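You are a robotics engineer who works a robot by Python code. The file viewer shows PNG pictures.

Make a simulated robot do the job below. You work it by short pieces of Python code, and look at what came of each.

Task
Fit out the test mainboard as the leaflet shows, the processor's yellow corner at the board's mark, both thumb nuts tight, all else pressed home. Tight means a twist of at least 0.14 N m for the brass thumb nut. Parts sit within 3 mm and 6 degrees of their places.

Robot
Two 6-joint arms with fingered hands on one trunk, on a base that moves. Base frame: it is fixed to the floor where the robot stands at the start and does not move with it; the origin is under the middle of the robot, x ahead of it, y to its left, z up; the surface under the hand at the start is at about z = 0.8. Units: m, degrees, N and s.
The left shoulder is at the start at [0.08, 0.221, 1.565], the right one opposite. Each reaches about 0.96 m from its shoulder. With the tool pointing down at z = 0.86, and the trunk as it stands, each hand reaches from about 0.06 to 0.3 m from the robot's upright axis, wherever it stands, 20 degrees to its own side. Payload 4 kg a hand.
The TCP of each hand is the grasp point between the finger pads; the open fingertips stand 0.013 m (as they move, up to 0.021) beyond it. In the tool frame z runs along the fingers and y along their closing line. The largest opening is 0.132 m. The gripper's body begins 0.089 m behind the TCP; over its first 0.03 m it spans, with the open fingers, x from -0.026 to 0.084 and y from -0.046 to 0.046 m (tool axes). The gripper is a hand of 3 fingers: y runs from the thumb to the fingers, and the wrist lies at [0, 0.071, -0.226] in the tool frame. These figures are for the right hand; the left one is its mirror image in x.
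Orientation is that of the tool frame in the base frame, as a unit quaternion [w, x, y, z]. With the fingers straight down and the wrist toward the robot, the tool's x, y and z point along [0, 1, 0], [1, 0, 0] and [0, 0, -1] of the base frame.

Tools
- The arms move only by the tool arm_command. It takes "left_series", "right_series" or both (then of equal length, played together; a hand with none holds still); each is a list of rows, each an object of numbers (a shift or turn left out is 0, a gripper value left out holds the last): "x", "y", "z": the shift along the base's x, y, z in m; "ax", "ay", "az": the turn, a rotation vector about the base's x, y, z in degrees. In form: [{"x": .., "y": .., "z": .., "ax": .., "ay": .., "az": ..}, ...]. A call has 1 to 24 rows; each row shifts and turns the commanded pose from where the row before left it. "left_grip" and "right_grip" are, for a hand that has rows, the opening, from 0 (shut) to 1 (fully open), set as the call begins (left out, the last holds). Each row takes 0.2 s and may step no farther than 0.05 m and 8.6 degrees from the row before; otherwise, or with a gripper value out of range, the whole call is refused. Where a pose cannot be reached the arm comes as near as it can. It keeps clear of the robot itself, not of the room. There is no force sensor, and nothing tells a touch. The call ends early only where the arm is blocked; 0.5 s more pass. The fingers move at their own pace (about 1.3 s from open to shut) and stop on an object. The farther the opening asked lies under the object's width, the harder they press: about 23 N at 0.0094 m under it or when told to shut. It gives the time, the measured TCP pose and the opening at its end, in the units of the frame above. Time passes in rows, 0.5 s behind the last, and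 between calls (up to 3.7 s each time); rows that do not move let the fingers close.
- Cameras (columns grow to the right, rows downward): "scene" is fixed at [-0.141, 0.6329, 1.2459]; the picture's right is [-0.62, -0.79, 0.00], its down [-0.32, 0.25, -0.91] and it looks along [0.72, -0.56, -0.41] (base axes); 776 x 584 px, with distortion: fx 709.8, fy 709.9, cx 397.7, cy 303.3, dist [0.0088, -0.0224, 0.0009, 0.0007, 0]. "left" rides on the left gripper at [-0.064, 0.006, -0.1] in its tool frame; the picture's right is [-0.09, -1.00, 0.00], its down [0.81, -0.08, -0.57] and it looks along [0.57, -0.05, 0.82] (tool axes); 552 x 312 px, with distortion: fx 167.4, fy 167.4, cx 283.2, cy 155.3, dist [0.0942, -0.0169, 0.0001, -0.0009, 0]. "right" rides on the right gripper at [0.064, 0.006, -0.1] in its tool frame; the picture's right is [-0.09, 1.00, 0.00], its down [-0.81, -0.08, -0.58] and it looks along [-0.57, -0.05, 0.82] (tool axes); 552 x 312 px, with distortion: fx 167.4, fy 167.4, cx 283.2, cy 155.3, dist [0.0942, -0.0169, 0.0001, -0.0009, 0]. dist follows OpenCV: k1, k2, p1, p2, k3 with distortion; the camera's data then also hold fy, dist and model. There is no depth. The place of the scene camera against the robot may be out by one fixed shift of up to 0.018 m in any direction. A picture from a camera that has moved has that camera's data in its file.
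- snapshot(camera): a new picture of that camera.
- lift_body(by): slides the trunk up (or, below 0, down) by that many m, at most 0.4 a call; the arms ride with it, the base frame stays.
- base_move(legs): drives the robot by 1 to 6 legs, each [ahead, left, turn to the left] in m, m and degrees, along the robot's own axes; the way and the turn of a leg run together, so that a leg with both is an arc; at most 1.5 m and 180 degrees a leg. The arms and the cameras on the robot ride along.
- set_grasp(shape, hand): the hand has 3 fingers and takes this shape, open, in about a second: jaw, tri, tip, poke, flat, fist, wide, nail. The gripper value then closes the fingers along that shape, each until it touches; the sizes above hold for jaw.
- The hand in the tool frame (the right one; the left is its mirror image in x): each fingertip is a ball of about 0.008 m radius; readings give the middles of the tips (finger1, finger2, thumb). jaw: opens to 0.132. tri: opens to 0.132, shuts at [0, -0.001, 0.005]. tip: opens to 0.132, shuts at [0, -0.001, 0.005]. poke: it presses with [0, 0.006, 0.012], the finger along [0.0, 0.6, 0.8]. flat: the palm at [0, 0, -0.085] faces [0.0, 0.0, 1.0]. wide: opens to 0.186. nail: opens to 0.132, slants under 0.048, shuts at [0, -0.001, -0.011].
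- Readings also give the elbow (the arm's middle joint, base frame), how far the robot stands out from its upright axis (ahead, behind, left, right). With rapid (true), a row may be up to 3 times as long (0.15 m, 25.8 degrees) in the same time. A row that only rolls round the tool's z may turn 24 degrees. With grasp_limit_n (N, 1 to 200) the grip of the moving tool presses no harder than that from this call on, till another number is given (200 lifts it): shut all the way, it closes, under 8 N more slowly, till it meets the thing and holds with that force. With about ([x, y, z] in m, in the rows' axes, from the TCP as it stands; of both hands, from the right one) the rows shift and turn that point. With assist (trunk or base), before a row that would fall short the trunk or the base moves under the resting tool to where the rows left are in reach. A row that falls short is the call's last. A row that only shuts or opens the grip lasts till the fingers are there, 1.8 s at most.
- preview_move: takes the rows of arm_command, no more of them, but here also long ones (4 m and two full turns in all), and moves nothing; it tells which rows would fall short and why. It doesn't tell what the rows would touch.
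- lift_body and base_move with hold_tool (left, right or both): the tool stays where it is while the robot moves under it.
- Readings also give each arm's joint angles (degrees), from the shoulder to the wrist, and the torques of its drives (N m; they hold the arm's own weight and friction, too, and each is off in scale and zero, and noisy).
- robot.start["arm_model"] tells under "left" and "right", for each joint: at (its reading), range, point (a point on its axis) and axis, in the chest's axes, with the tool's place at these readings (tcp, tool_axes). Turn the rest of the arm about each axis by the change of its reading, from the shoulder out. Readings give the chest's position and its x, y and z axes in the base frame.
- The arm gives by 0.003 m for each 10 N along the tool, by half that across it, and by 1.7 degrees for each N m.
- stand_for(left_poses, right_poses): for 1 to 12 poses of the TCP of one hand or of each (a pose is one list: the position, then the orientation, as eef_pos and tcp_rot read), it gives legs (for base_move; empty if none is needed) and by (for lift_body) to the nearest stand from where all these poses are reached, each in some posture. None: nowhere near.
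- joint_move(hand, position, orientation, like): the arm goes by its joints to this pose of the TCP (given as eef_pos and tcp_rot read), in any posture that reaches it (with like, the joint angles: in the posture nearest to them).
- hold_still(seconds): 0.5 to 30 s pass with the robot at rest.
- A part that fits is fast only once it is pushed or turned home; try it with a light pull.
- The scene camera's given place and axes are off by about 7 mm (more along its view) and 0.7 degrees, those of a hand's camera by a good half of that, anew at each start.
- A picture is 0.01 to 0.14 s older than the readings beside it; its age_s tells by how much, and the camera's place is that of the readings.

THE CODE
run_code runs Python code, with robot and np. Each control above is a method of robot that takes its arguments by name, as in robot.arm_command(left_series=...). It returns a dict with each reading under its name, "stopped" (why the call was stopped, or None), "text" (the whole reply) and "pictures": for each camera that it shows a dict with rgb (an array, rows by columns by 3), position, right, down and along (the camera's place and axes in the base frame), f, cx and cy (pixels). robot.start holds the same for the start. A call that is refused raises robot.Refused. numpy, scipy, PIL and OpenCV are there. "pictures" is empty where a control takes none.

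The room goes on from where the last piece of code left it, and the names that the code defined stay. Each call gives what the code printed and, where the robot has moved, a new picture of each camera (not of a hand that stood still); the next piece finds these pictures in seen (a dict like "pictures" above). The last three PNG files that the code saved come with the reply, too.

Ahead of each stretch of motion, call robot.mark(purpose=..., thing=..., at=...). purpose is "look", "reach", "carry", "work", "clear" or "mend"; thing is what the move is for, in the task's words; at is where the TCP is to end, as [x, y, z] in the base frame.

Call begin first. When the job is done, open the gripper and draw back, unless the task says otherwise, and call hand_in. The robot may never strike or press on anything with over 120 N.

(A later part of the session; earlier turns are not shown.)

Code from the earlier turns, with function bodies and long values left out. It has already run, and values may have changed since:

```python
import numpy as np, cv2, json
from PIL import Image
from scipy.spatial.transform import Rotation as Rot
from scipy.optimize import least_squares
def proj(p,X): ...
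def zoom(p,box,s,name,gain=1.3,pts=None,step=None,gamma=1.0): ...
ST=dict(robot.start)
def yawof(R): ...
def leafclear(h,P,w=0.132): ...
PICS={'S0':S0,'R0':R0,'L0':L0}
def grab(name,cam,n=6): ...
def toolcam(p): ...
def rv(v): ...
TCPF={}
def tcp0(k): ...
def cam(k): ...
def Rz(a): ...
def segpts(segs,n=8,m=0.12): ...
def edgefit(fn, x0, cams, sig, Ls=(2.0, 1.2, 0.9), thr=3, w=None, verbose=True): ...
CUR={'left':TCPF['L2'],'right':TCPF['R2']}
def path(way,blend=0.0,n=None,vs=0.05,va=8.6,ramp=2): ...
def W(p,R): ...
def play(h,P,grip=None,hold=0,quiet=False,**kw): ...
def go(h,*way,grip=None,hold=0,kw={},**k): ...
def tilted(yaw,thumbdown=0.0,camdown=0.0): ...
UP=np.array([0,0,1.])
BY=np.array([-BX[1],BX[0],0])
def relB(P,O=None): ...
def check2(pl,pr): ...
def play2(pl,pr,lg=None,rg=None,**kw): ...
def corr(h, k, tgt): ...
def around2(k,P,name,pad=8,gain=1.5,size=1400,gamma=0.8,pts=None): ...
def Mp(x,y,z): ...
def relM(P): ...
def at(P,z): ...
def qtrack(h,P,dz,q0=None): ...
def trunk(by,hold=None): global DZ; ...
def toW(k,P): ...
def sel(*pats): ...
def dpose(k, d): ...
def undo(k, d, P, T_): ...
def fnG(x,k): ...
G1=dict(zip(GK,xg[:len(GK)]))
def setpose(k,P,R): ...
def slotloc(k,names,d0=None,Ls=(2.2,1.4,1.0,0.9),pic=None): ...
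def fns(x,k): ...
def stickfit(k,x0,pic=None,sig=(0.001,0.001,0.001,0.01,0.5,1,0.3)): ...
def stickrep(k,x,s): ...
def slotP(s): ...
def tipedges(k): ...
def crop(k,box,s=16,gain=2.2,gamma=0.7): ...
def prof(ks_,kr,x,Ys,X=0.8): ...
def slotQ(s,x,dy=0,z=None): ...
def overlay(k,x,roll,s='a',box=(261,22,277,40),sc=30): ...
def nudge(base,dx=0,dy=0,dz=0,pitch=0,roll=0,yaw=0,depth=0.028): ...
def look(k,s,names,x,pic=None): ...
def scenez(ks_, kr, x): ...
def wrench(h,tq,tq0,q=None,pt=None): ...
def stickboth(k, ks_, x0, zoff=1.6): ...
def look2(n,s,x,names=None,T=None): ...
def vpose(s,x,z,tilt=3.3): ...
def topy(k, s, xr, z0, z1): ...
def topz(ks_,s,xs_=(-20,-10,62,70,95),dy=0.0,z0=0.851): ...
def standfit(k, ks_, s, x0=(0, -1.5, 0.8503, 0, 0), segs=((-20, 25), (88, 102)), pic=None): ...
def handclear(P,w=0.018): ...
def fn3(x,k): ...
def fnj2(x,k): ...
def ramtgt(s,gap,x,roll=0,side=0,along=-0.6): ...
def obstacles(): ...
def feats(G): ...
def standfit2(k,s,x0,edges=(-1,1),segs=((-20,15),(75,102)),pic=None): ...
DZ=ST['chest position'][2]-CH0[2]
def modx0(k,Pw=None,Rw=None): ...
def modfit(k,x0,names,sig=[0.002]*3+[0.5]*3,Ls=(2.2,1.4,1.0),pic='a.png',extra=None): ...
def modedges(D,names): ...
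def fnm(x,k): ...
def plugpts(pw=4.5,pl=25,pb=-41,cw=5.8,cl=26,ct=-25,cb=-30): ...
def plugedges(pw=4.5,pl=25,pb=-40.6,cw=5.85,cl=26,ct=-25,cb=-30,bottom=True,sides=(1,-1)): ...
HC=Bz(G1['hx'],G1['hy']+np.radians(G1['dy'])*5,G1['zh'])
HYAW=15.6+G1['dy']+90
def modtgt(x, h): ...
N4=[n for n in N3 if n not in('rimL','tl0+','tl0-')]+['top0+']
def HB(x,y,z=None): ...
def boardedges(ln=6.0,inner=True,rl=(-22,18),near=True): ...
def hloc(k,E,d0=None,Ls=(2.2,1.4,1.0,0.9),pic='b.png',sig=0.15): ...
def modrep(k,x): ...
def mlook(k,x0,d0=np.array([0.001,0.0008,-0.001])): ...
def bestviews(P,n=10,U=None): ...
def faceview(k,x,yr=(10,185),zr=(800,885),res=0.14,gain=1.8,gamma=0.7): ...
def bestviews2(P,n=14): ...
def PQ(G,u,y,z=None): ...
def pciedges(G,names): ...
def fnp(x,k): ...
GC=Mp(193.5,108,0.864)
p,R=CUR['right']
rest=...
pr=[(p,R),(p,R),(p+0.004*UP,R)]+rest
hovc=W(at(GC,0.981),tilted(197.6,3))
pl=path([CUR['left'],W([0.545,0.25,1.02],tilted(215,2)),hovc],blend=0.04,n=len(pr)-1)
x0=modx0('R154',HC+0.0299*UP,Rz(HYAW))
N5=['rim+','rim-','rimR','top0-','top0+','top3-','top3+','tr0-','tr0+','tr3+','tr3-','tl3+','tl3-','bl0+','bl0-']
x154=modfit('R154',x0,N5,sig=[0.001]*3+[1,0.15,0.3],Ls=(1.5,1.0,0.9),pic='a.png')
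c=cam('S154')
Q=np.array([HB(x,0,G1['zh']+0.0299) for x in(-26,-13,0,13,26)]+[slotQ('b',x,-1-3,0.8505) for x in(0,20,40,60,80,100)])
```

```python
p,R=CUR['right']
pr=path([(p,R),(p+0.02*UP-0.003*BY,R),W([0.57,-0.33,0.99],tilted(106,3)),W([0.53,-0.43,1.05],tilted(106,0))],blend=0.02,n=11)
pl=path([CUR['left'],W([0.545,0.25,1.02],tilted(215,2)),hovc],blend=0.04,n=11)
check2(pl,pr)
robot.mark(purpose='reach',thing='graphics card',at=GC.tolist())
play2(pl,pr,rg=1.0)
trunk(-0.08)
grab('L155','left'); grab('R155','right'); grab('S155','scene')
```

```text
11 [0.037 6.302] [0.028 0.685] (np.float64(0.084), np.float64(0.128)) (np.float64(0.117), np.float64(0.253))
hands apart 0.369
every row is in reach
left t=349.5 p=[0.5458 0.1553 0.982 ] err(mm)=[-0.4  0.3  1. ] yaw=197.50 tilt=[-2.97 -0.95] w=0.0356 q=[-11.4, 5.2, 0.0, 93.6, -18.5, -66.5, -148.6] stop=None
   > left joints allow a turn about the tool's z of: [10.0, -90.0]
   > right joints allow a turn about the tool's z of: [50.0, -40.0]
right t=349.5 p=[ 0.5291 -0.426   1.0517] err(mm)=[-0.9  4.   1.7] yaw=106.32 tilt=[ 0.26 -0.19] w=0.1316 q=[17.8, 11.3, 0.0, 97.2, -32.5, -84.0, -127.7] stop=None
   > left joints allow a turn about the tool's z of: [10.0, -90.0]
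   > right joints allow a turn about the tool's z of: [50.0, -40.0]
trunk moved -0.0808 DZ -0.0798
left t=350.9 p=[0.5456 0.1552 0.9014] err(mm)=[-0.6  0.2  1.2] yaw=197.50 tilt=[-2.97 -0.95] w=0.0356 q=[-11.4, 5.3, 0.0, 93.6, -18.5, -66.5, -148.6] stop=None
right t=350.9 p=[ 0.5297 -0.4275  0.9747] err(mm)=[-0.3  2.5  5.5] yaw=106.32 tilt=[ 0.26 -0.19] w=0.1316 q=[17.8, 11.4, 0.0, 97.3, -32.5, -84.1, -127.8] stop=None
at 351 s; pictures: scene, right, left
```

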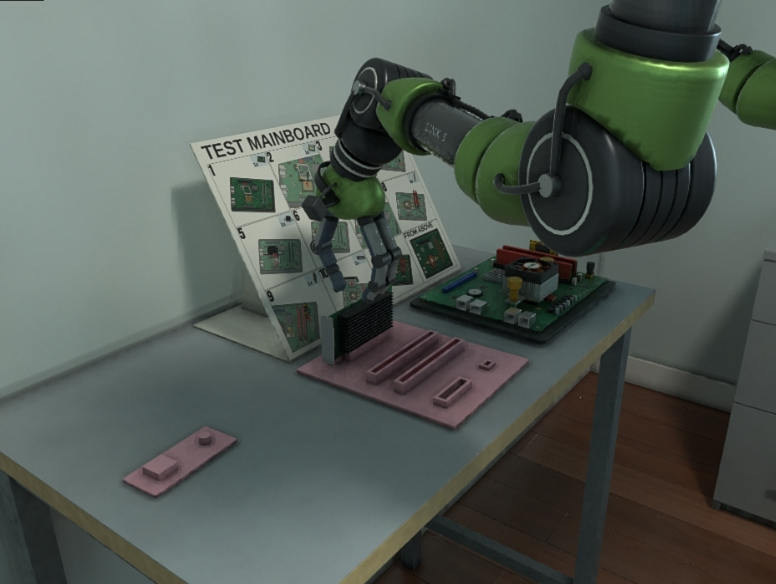

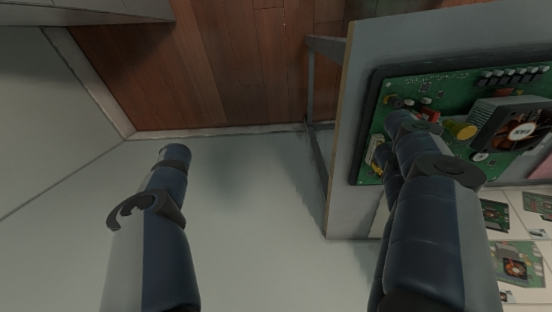

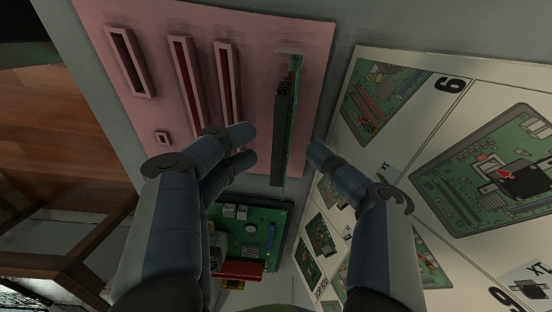

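```python
CM0=np.array([[0,-1,0],[-1,0,0],[0,0,-1.]]).T
def cpose(x): return np.array(x[:3]),rv(np.radians(x[3:6]))@CM0
def C3(x,pts): c,R=cpose(x); return c+np.atleast_2d(pts)*1e-3@R.T
CD=dict(t=0.8,yl=54.9,yr=-89.1,sl=29.0,sr=-71.0,sx=-15.2,st=-4.6,sb=-55.0,bx0=-16.5,bx1=1.8,bt=2.0,by=55.9,bb=-59.0,body=-56.0,tl=42.6,cx=-7.5,cy=45.0,ct=-14.0,cb=-44.0)
def cardwire(D):
    t=D['t']; E={}
    E['pn']=([-t,D['yr'],0],[-t,D['yl'],0],20); E['pf']=([t,D['yr'],0],[t,D['yl'],0],20); E['pr']=([-.3,D['yr'],0],[.3,D['yr'],0],2)
    E['so']=([D['sx'],D['sr'],D['st']],[D['sx'],D['sl'],D['st']],16)
    E['sl']=([D['sx'],D['sl'],D['st']],[-4,D['sl'],D['st']],6); E['sr']=([D['sx'],D['sr'],D['st']],[-3,D['sr'],D['st']],6)
    E['slb']=([D['sx'],D['sl'],D['sb']],[-3,D['sl'],D['sb']],6); E['slo']=([D['sx'],D['sl'],D['st']],[D['sx'],D['sl'],D['sb']],6)
    E['sli']=([-t,D['sl'],D['st']],[-t,D['sl'],D['sb']],8); E['sob']=([D['sx'],D['sr'],D['sb']],[D['sx'],D['sl'],D['sb']],10)
    E['bti']=([D['bx0'],D['yl'],D['bt']],[-2,D['yl'],D['bt']],6); E['bto']=([D['bx0'],D['by'],D['bt']],[D['bx1'],D['by'],D['bt']],6)
    E['bb']=([D['bx0'],D['by'],D['bb']],[D['bx1'],D['by'],D['bb']],6)
    E['bn']=([D['bx0'],D['by'],D['bt']],[D['bx0'],D['by'],D['bb']],6); E['bf']=([D['bx1'],D['by'],D['bt']],[D['bx1'],D['by'],D['bb']],6)
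    E['tl']=([-t,D['tl'],D['body']],[-t,D['tl'],D['body']-5.5],4); E['body']=([-t,D['tl']+1,D['body']],[-t,D['yl'],D['body']],4)
    E['prv']=([-t,D['yr'],0],[-t,D['yr'],-40],6)
    E['cv']=([D['cx'],D['cy'],D['ct']],[D['cx'],D['cy'],D['cb']],6); E['cto']=([D['cx'],D['cy'],D['ct']],[D['cx'],D['yl'],D['ct']],4); E['cbo']=([D['cx'],D['cy'],D['cb']],[D['cx'],D['yl'],D['cb']],4)
    E['ctr']=([D['cx'],D['cy'],D['ct']],[-t,D['cy'],D['ct']],4)
    return E
def cardedges(D,names):
    E=cardwire(D); out=[segpts([(np.array(E[n][0],float),np.array(E[n][1],float))],E[n][2],0.1) for n in names]
    return np.vstack([o[0] for o in out]),np.vstack([o[1] for o in out])
CARDP=Mp(200.7,111.1,0.8746)
def cardx0(k,Pw=None,Rw=None):
    p,R=TCPF[k] if k in TCPF else tcp0(k); Pw=CARDP if Pw is None else Pw; Rw=Rz(17.8) if Rw is None else Rw
    return np.r_[R.T@(Pw-p),np.degrees(Rot.from_matrix(R.T@Rw@CM0.T).as_rotvec())]
x0=cardx0('L155'); print(x0)
tc=toolcam(PICS['L155'])
uv=proj(tc,C3(x0,cardedges(CD,['pn','pf','pr','so','sl','sr','slb','bti','bb','tl','cto','ctr'])[0]))
zoom(tc,(262,40,316,125),15,'a.png',gain=2.0,gamma=0.75,pts=uv)
zoom(tc,(255,120,309,205),15,'b.png',gain=2.0,gamma=0.75,pts=uv)
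```

```text
[-0.0027 -0.0089  0.026   3.0911  0.0078 -0.3238]
at 351 s; pictures: a.png, b.png
```

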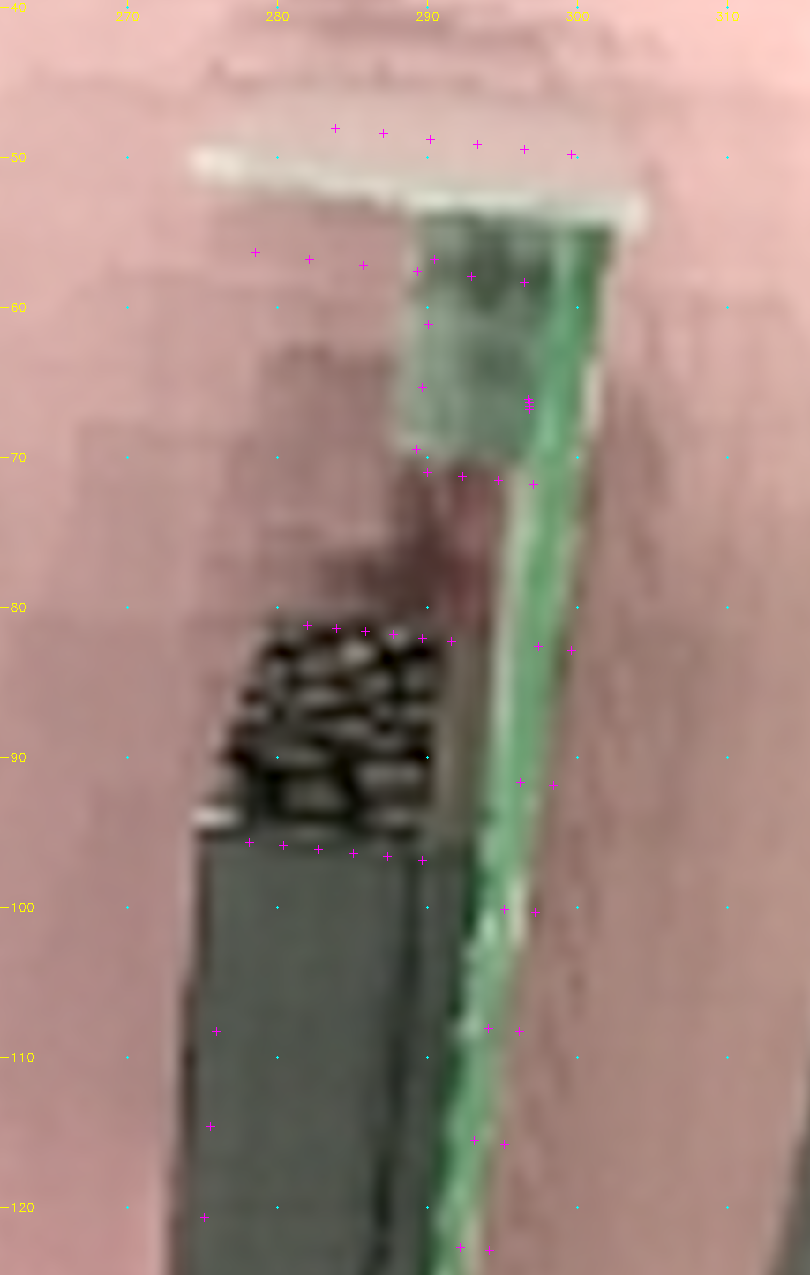

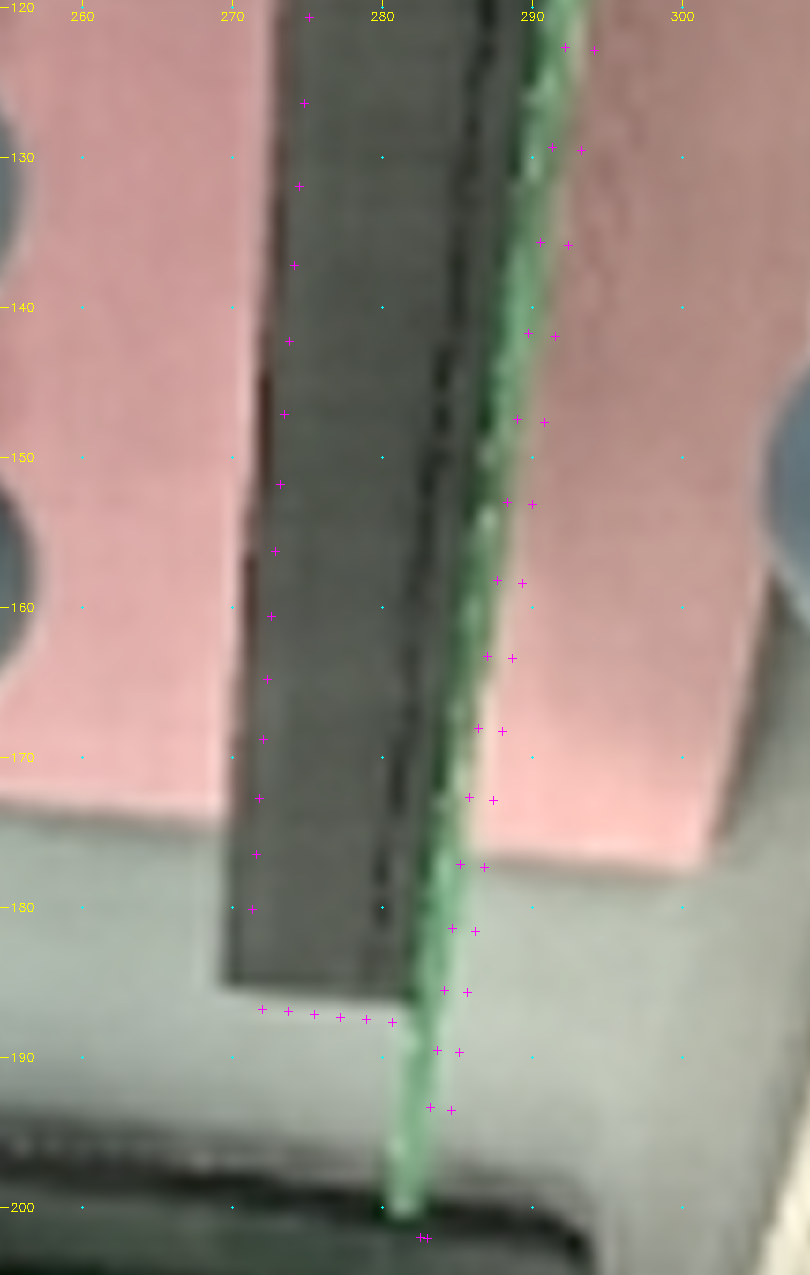

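```python
def cardfit(k,x0,names,sig=[0.002]*3+[0.5]*3,Ls=(2.5,1.5,1.0),pic='a.png',gain=2.0):
    def fn(x,kk):
        P,Tn=cardedges(CD,names); return C3(x,P),Tn@cpose(x)[1].T
    tc=toolcam(PICS[k]); x=edgefit(fn,x0,{k:tc},sig,Ls=Ls)
    if pic:
        uv=proj(tc,fn(x,k)[0]); a=np.maximum(0,(uv.min(0)-14).astype(int)); b=(uv.max(0)+14).astype(int); m=(a[1]+b[1])//2
        s=int(1150/(b[1]-m+4)); ims=[]
        for y0,y1 in((a[1],m+2),(m-2,b[1])):
            zoom(tc,(a[0],y0,b[0],y1),s,'t.png',gain=gain,pts=uv,gamma=0.75); ims.append(np.array(Image.open('t.png')))
        h=min(i.shape[0] for i in ims); Image.fromarray(np.hstack([i[:h] for i in ims])).save(pic)
    return x
CN=['pn','pf','pr','so','sl','sr','slb','ctr']
x155=cardfit('L155',x0+[-0.001,0.0013,0,0,0,0],CN,sig=[0.002,0.002,0.001,0.3,0.2,0.5],pic=None)
setpose('L155',*tcp0('L155'))
Pg_=toW('L155',C3(x155,[-7.2,-2,0]))[0]; print(relM(toW('L155',x155[:3])),relM(Pg_), yawof(TCPF['L155'][1]),x155[3:])
Rw=TCPF['L155'][1]@cpose(x155)[1]; cy=np.degrees(np.arctan2(Rw[1,0],Rw[0,0])); print('card yaw',cy)
Rt=tilted(180+cy,3.2)
tgt=(at(Pg_,0.8746)-Rt@np.array([0,0.0,-0.0085]),Rt)
cmd=corr('left','L155',tgt); print(relM(tgt[0]),relM(cmd[0]),leafclear('left',[cmd],0.036))
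go('left',cmd)
grab('L156','left')
x0=cardx0('L156',toW('L155',x155[:3]),Rw); print(x0)
x156=cardfit('L156',x0,CN,sig=[0.002,0.002,0.001,0.3,0.2,0.5]); print(ST['left_fingertips'])
```

```text
fit [-0.00314, -0.00721, 0.02804, 1.41445, 0.52909, -0.28974] sd [0.00011, 9e-05, 0.0004, 1.22581, 0.19534, 0.10234] rms px 0.45 {'L155': '80/80'}
[[198.91 111.52 872.63]] [[191.71 109.53 872.86]] 197.47613595507067 [ 1.4144  0.5291 -0.2897]
card yaw 17.77252140492216
[[191.24 109.53 866.11]] [[191.53 109.11 865.3 ]] (np.float64(0.044), np.float64(0.202))
left t=351.9 p=[0.5436 0.1569 0.8665] err(mm)=[-0.4  1.5  1.2] yaw=197.92 tilt=[-3.24 -0.76] w=0.0356 q=[-11.4, 5.0, 0.0, 88.2, -19.6, -61.5, -146.1] stop=None
   > left joints allow a turn about the tool's z of: [20.0, -100.0]
[-0.0003 -0.0071 -0.0064  1.6094  0.74    0.1635]
fit [-0.00096, -0.00813, -0.00575, 1.73457, 1.47418, -0.04959] sd [0.0001, 6e-05, 0.00026, 0.32606, 0.14413, 0.08083] rms px 0.41 {'L156': '80/80'}
[[-0.0121, 0.0269, 0.0057], [0.0114, 0.0263, 0.0062], [-0.0002, -0.0267, 0.0035]]
at 352 s; pictures: scene, left, t.png, a.png
```

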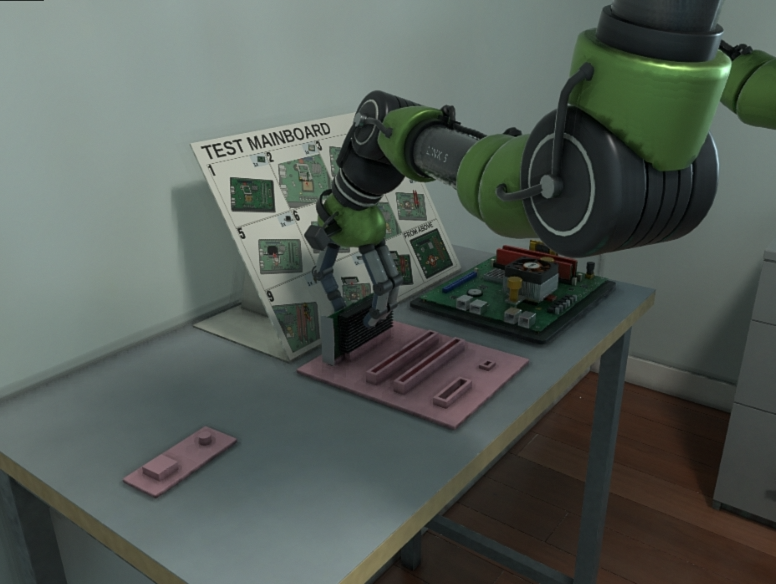

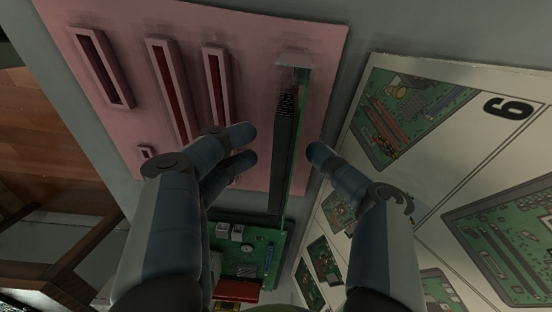

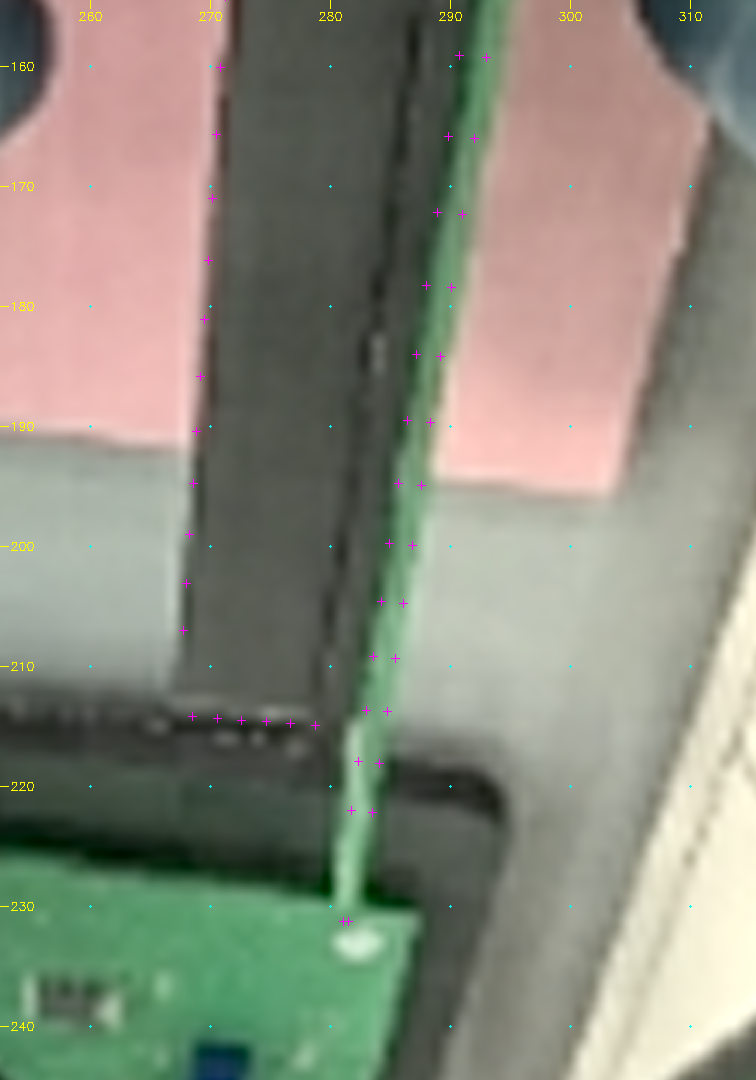

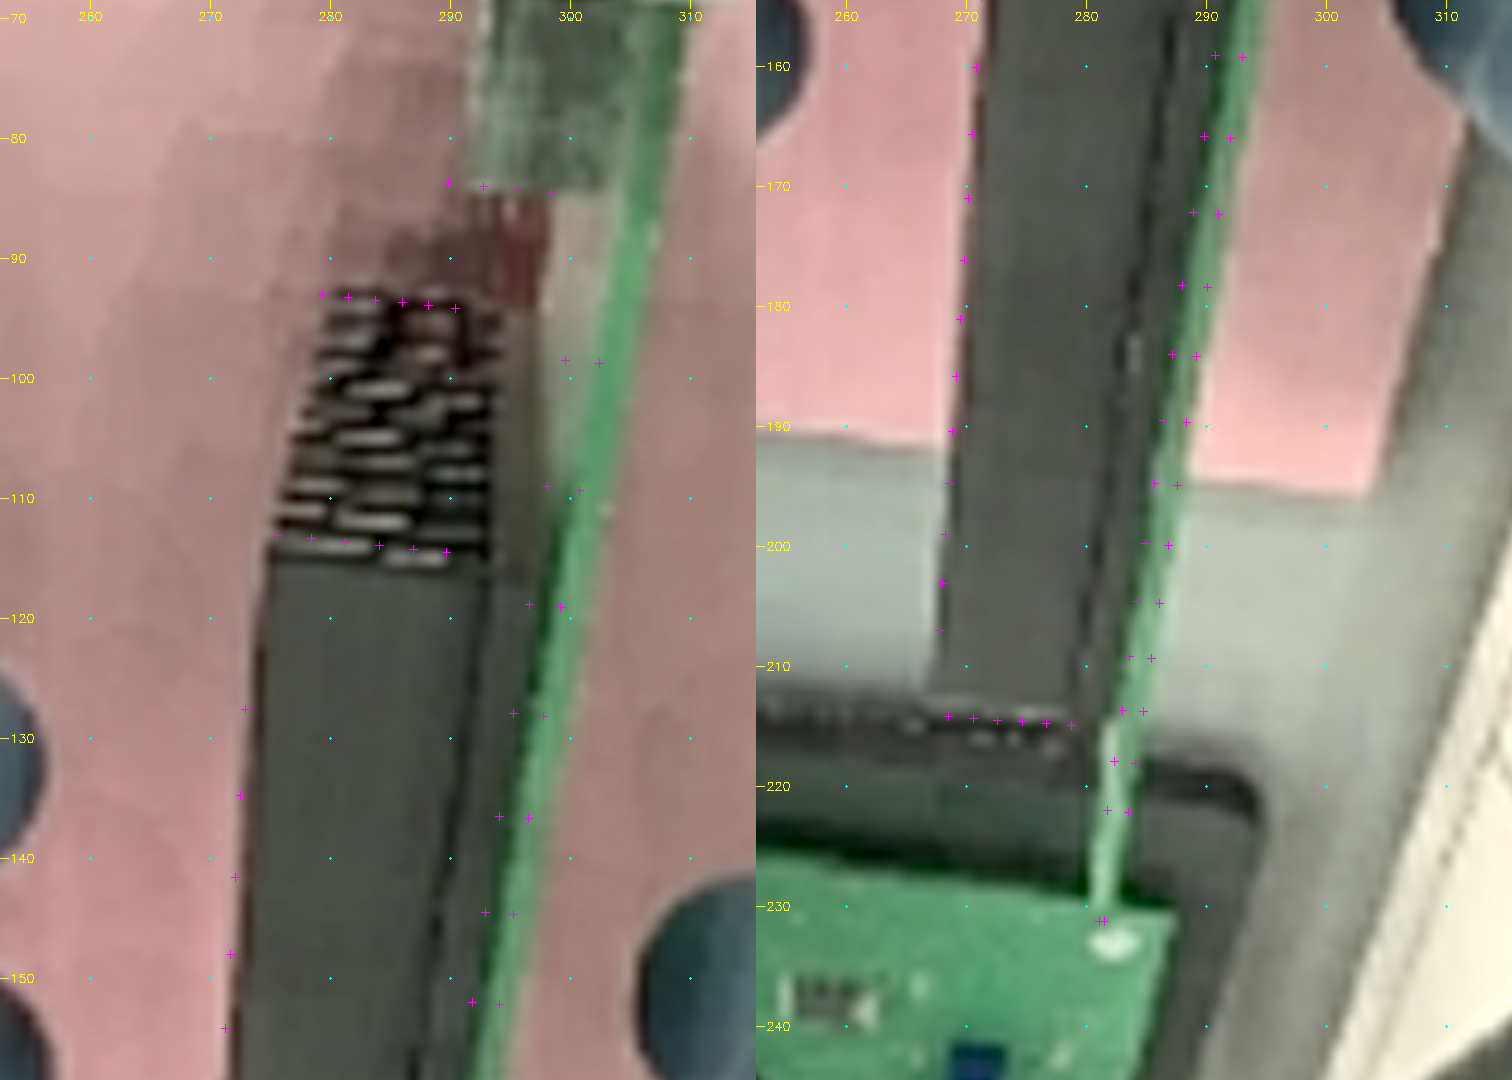

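```python
tc=toolcam(PICS['L156'])
zoom(tc,(268,40,322,122),15,'a.png',gain=2.0,gamma=0.75,step=5)
zoom(cam('R145'),(455,40,552,130),13,'b.png',gain=1.6,gamma=0.75,step=5)
around2('L73',np.array([Mp(x,y,z) for x in(182,204) for y in(130,170) for z in(0.803,0.882)]),'c.png',size=1200)
```

```text
at 352 s; pictures: a.png, b.png, c.png
```

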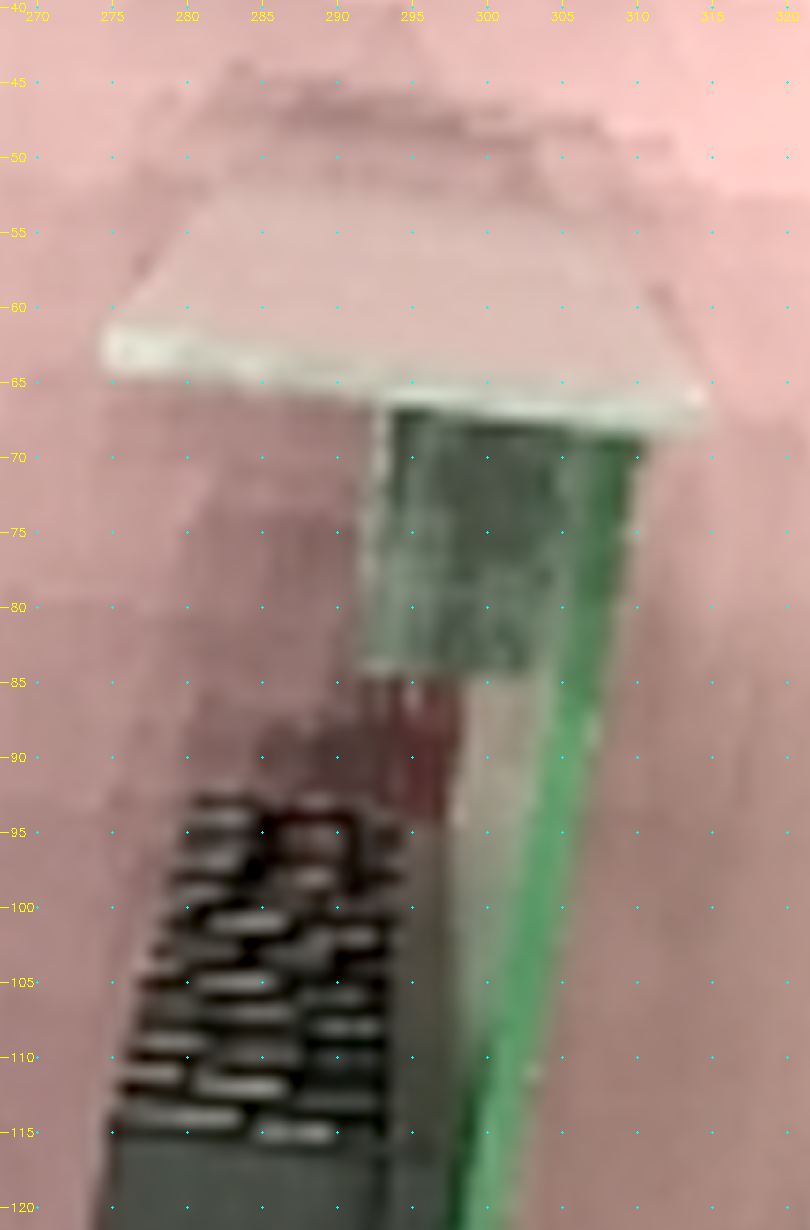

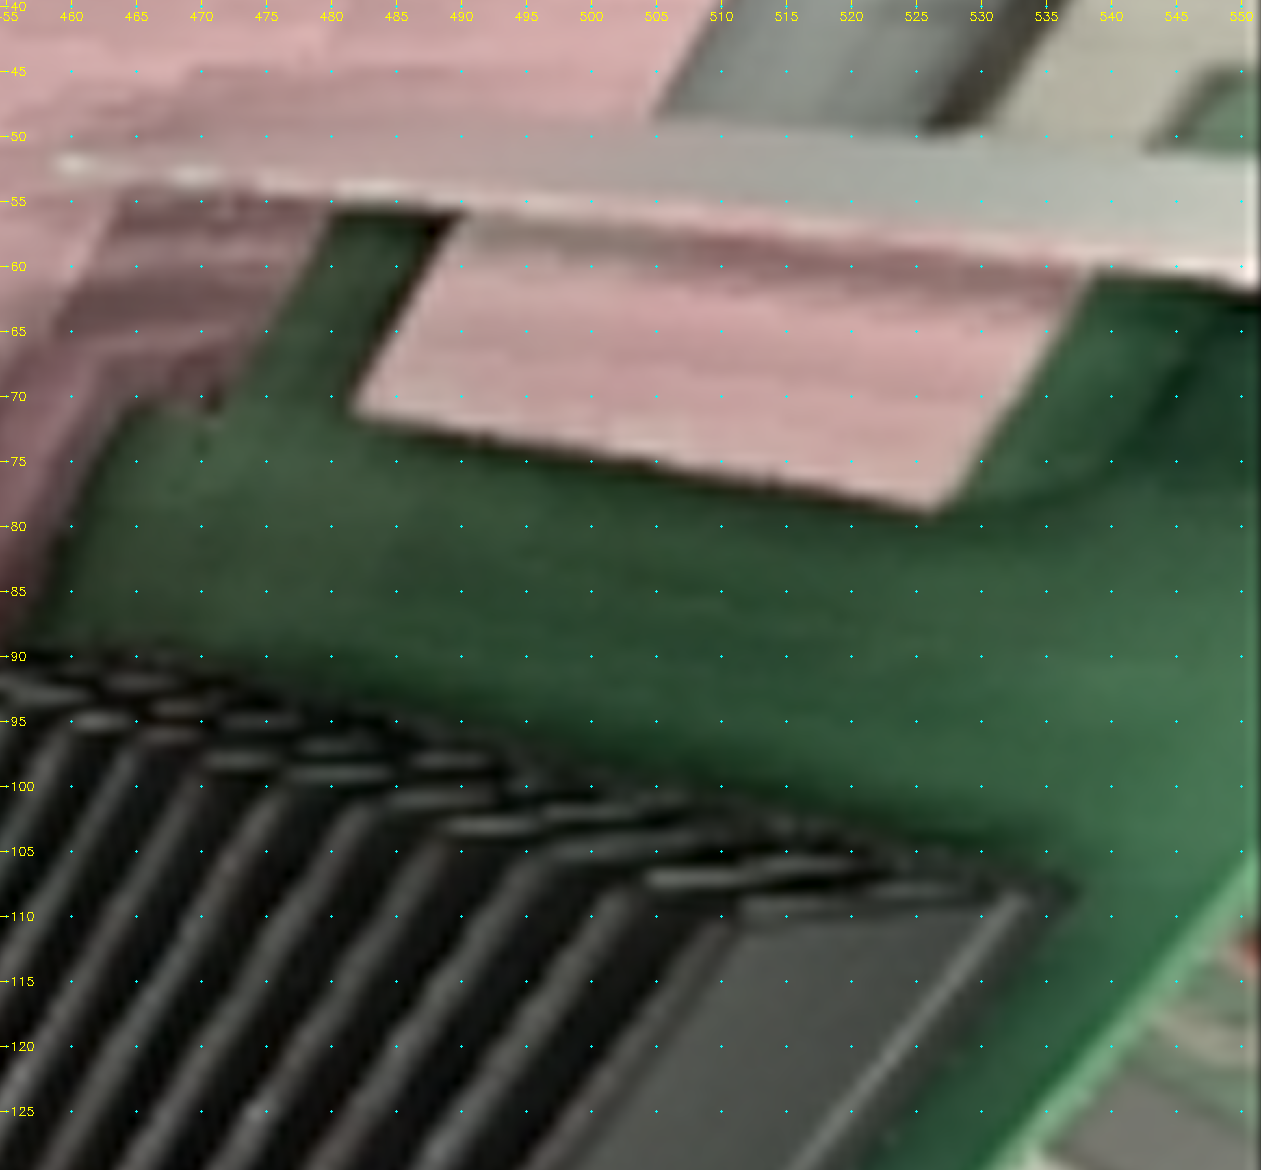

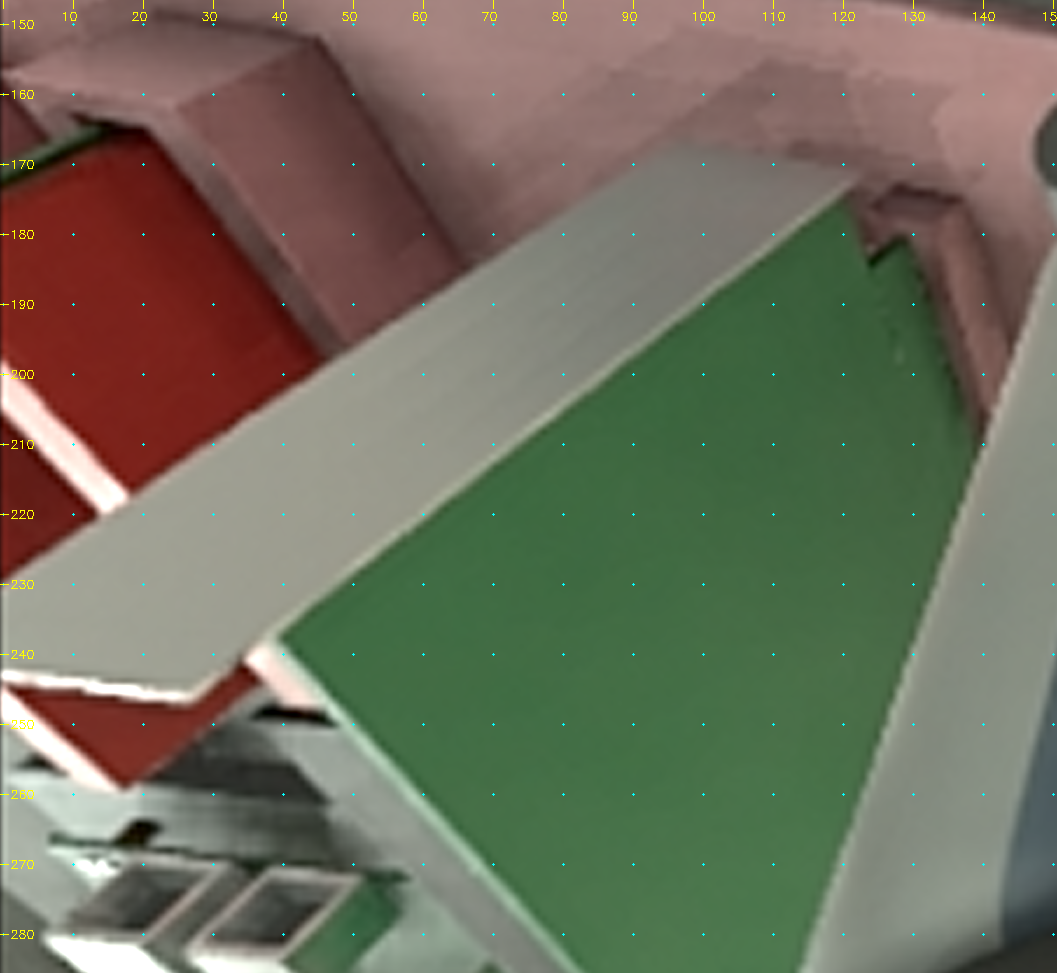

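```python
def cpt(D,n):
    t=D['t']
    return dict(btin=[D['bx0'],D['yl'],D['bt']],bton=[D['bx0'],D['by'],D['bt']],btif=[D['bx1'],D['yl'],D['bt']],btof=[D['bx1'],D['by'],D['bt']],bbon=[D['bx0'],D['by'],D['bb']],bbof=[D['bx1'],D['by'],D['bb']],
      ctr=[D['cx'],D['cy'],D['ct']],cbr=[D['cx'],D['cy'],D['cb']],stl=[D['sx'],D['sl'],D['st']],sbl=[D['sx'],D['sl'],D['sb']],sbi=[-t,D['sl'],D['sb']],sti=[-t,D['sl'],D['st']],str_=[D['sx'],D['sr'],D['st']],pr=[0,D['yr'],0],
      tabn=[-t,D['tl'],D['body']],tabf=[t,D['tl'],D['body']],ptlf=[t,D['yl'],0],pblf=[t,D['yl'],D['body']])[n]
OB={'L156':dict(btin=(274.3,64.3),bton=(274.6,61.2),btif=(314.5,68.8),btof=(314.7,65.3),bbon=(282.5,51.3),bbof=(307,53.8),ctr=(291.3,84.2),stl=(274.8,114.8),sbl=(280,92.5),sbi=(297.3,94.2),str_=(266.8,213),pr=(281.4,230.5)),
'L155':dict(btin=(274.2,51.6),btif=(304.3,55),ctr=(288,69.8),stl=(274.7,95),sbl=(279.3,80.5),sbi=(294.3,81.8),str_=(269.3,185.2),pr=(281.4,200.8)),
'R145':dict(cbr=(481.5,71.3),ctr=(526.5,79.2),tabn=(471.5,71.3),sti=(537.5,107.3),stl=(511,110.5),bbon=(459,51.7)),
'L73':dict(bbon=(96,166.7),bbof=(122,171.5),btof=(26.5,245.5),ptlf=(39,237.5),pblf=(120.5,174.5),tabf=(124.5,184.5))}
ck=['yl','yr','sl','sr','sx','st','sb','bx0','bx1','bt','by','bb','body','cx','cy','ct','cb']
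CD['bt']=4.0
KS=['L156','L155','R145','L73','R141','R131','R112','L70']
def cworld(x,k,P,Tn=None):
    n=len(ck); d=x[6+n+3*KS.index(k):][:3]*1e-3; R=Rz(x[3])@rv(np.radians([x[4],x[5],0]))
    return (Mp(x[0],x[1],x[2]*1e-3)+d+1e-3*np.atleast_2d(P)@R.T),(None if Tn is None else Tn@R.T)
xc0=np.r_[[200.3,111.3,874.2,17.8,0,0],[CD[k] for k in ck],np.zeros(3*len(KS))]; sc=np.r_[[2,2,2,0.5,0.1,0.3],[2]*len(ck),[0.8]*3*len(KS)]
def resb(x):
    D=dict(CD); D.update(zip(ck,x[6:])); r=[]
    for k,o in OB.items(): r.append(((proj(cam(k),cworld(x,k,[cpt(D,n) for n in o])[0])-np.array(list(o.values())))/0.4).ravel())
    return np.concatenate(r+[(x-xc0)/sc])
s=least_squares(resb,xc0,loss='soft_l1'); xc1=s.x
print(xc1[:6].round(2),dict(zip(ck,xc1[6:].round(2).tolist())),xc1[6+len(ck):].reshape(-1,3).round(2)[:4],'rms',0.4*np.sqrt(np.mean(s.fun[:-len(xc0)]**2)))
```

```text
[200.81 111.51 874.38  17.36  -0.02   0.05] {'yl': 56.84, 'yr': -87.72, 'sl': 28.72, 'sr': -69.64, 'sx': -16.19, 'st': -4.63, 'sb': -56.17, 'bx0': -17.32, 'bx1': 1.38, 'bt': 5.59, 'by': 58.2, 'bb': -57.83, 'body': -56.41, 'cx': -8.04, 'cy': 45.13, 'ct': -13.92, 'cb': -42.01} [[ 0.18  0.62 -0.53]
 [-0.84 -0.22  0.1 ]
 [-0.03  0.17 -0.04]
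 [ 0.64 -0.45  0.48]] rms 0.26762389719942353
at 352 s; pictures: none, as the robot has not moved
```

```python
ck=['yl','yr','sl','sr','sx','st','sb','bx0','bx1','bt','by','bb','body','cx','cy','ct','cb']
CD.update(zip(ck,xc1[6:]))
_cw=cardwire
def cardwire(D):
    E=_cw(D); t=D['t']
    E['pnR']=([-t,D['yr'],0],[-t,D['sr']+2,0],5); E['pfL']=([t,-20,0],[t,20,0],10); E['pfR']=([t,D['yr'],0],[t,-10,0],12); E['pfLL']=([t,-20,0],[t,D['yl'],0],14)
    E['soL']=([D['sx'],-25,D['st']],[D['sx'],D['sl'],D['st']],8)
    E['prv']=([-t,D['yr'],-2],[-t,D['yr'],-12],4); E['prv2']=([-t,D['yr'],-2],[-t,D['yr'],-50],8)
    E['bodyR']=([-t,D['yr'],D['body']],[-t,D['sr']-2,D['body']],5)
    E['tlf']=([t,D['tl'],D['body']],[t,D['tl'],D['body']-5.5],4); E['bodyf']=([t,D['tl']+1,D['body']],[t,D['yl'],D['body']],4)
    E['plf']=([t,D['yl'],0],[t,D['yl'],D['body']],8); E['bni']=([D['bx0'],D['yl'],-8],[D['bx0'],D['yl'],-45],8)
    E['cto2']=([D['cx'],D['cy'],D['ct']],[D['cx'],D['cy']+6,D['ct']],4)
    E['sri']=([-t,D['sr'],D['st']],[-t,D['sr'],D['sb']],8); E['sobL']=([D['sx'],-20,D['sb']],[D['sx'],D['sl'],D['sb']],8)
    return E
VC={'L156':['pn','pf','pr','so','sl','slb','slo','bti','ctr','cto2'],'L155':['pn','pf','pr','so','sl','sr','slb','slo','bti','ctr','cto2'],
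'R145':['pfR','prv','sli','sob','tl','body','cv','cto','cbo','bni'],'L73':['pfLL','tlf','bodyf','plf','bn','bb'],'R141':['pfR','sli','sobL','tl','body','cv','cbo'],
'R131':['pfR','sobL','tl'],'R112':['pfL','sli','tl','cv'],'L70':['prv2','bodyR','sri']}
ck2=ck+['tl']
def fnc(x,k):
    D=dict(CD); D.update(zip(ck2,np.r_[x[6:6+len(ck)],42.6])); P,Tn=cardedges(D,VC[k]); return cworld(x,k,P,Tn)
xc2=edgefit(fnc,xc1,{k:cam(k) for k in KS},np.r_[[2,2,2,0.5,0.1,0.3],[1]*len(ck),[0.8]*3*len(KS)],Ls=(1.8,1.2,1.0),verbose=False)
print(xc2[:6].round(2),dict(zip(ck,xc2[6:].round(2).tolist())),xc2[6+len(ck):].reshape(-1,3).round(2))
for k,nm in(('L156','a.png'),('R145','b.png'),('L73','c.png')):
    Q=fnc(xc2,k)[0]; around2(k,Q,nm,pts=Q,size=1500,gain=1.8,pad=14)
```

```text
[200.19 111.35 874.38  17.39   0.04  -0.38] {'yl': 56.88, 'yr': -89.35, 'sl': 28.66, 'sr': -70.93, 'sx': -15.8, 'st': -5.27, 'sb': -53.57, 'bx0': -13.38, 'bx1': 1.38, 'bt': 7.4, 'by': 62.71, 'bb': -54.95, 'body': -55.59, 'cx': -8.01, 'cy': 45.68, 'ct': -12.93, 'cb': -41.47} [[ 0.07  1.24  0.31]
 [-0.88  0.17  0.18]
 [ 0.51  0.07 -0.98]
 [ 1.04 -0.53  0.26]
 [-0.02  0.02 -0.09]
 [-0.93 -0.83  0.63]
 [ 0.67  0.09  0.34]
 [-1.   -0.26 -0.75]]
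at 352 s; pictures: a.png, b.png, c.png
```

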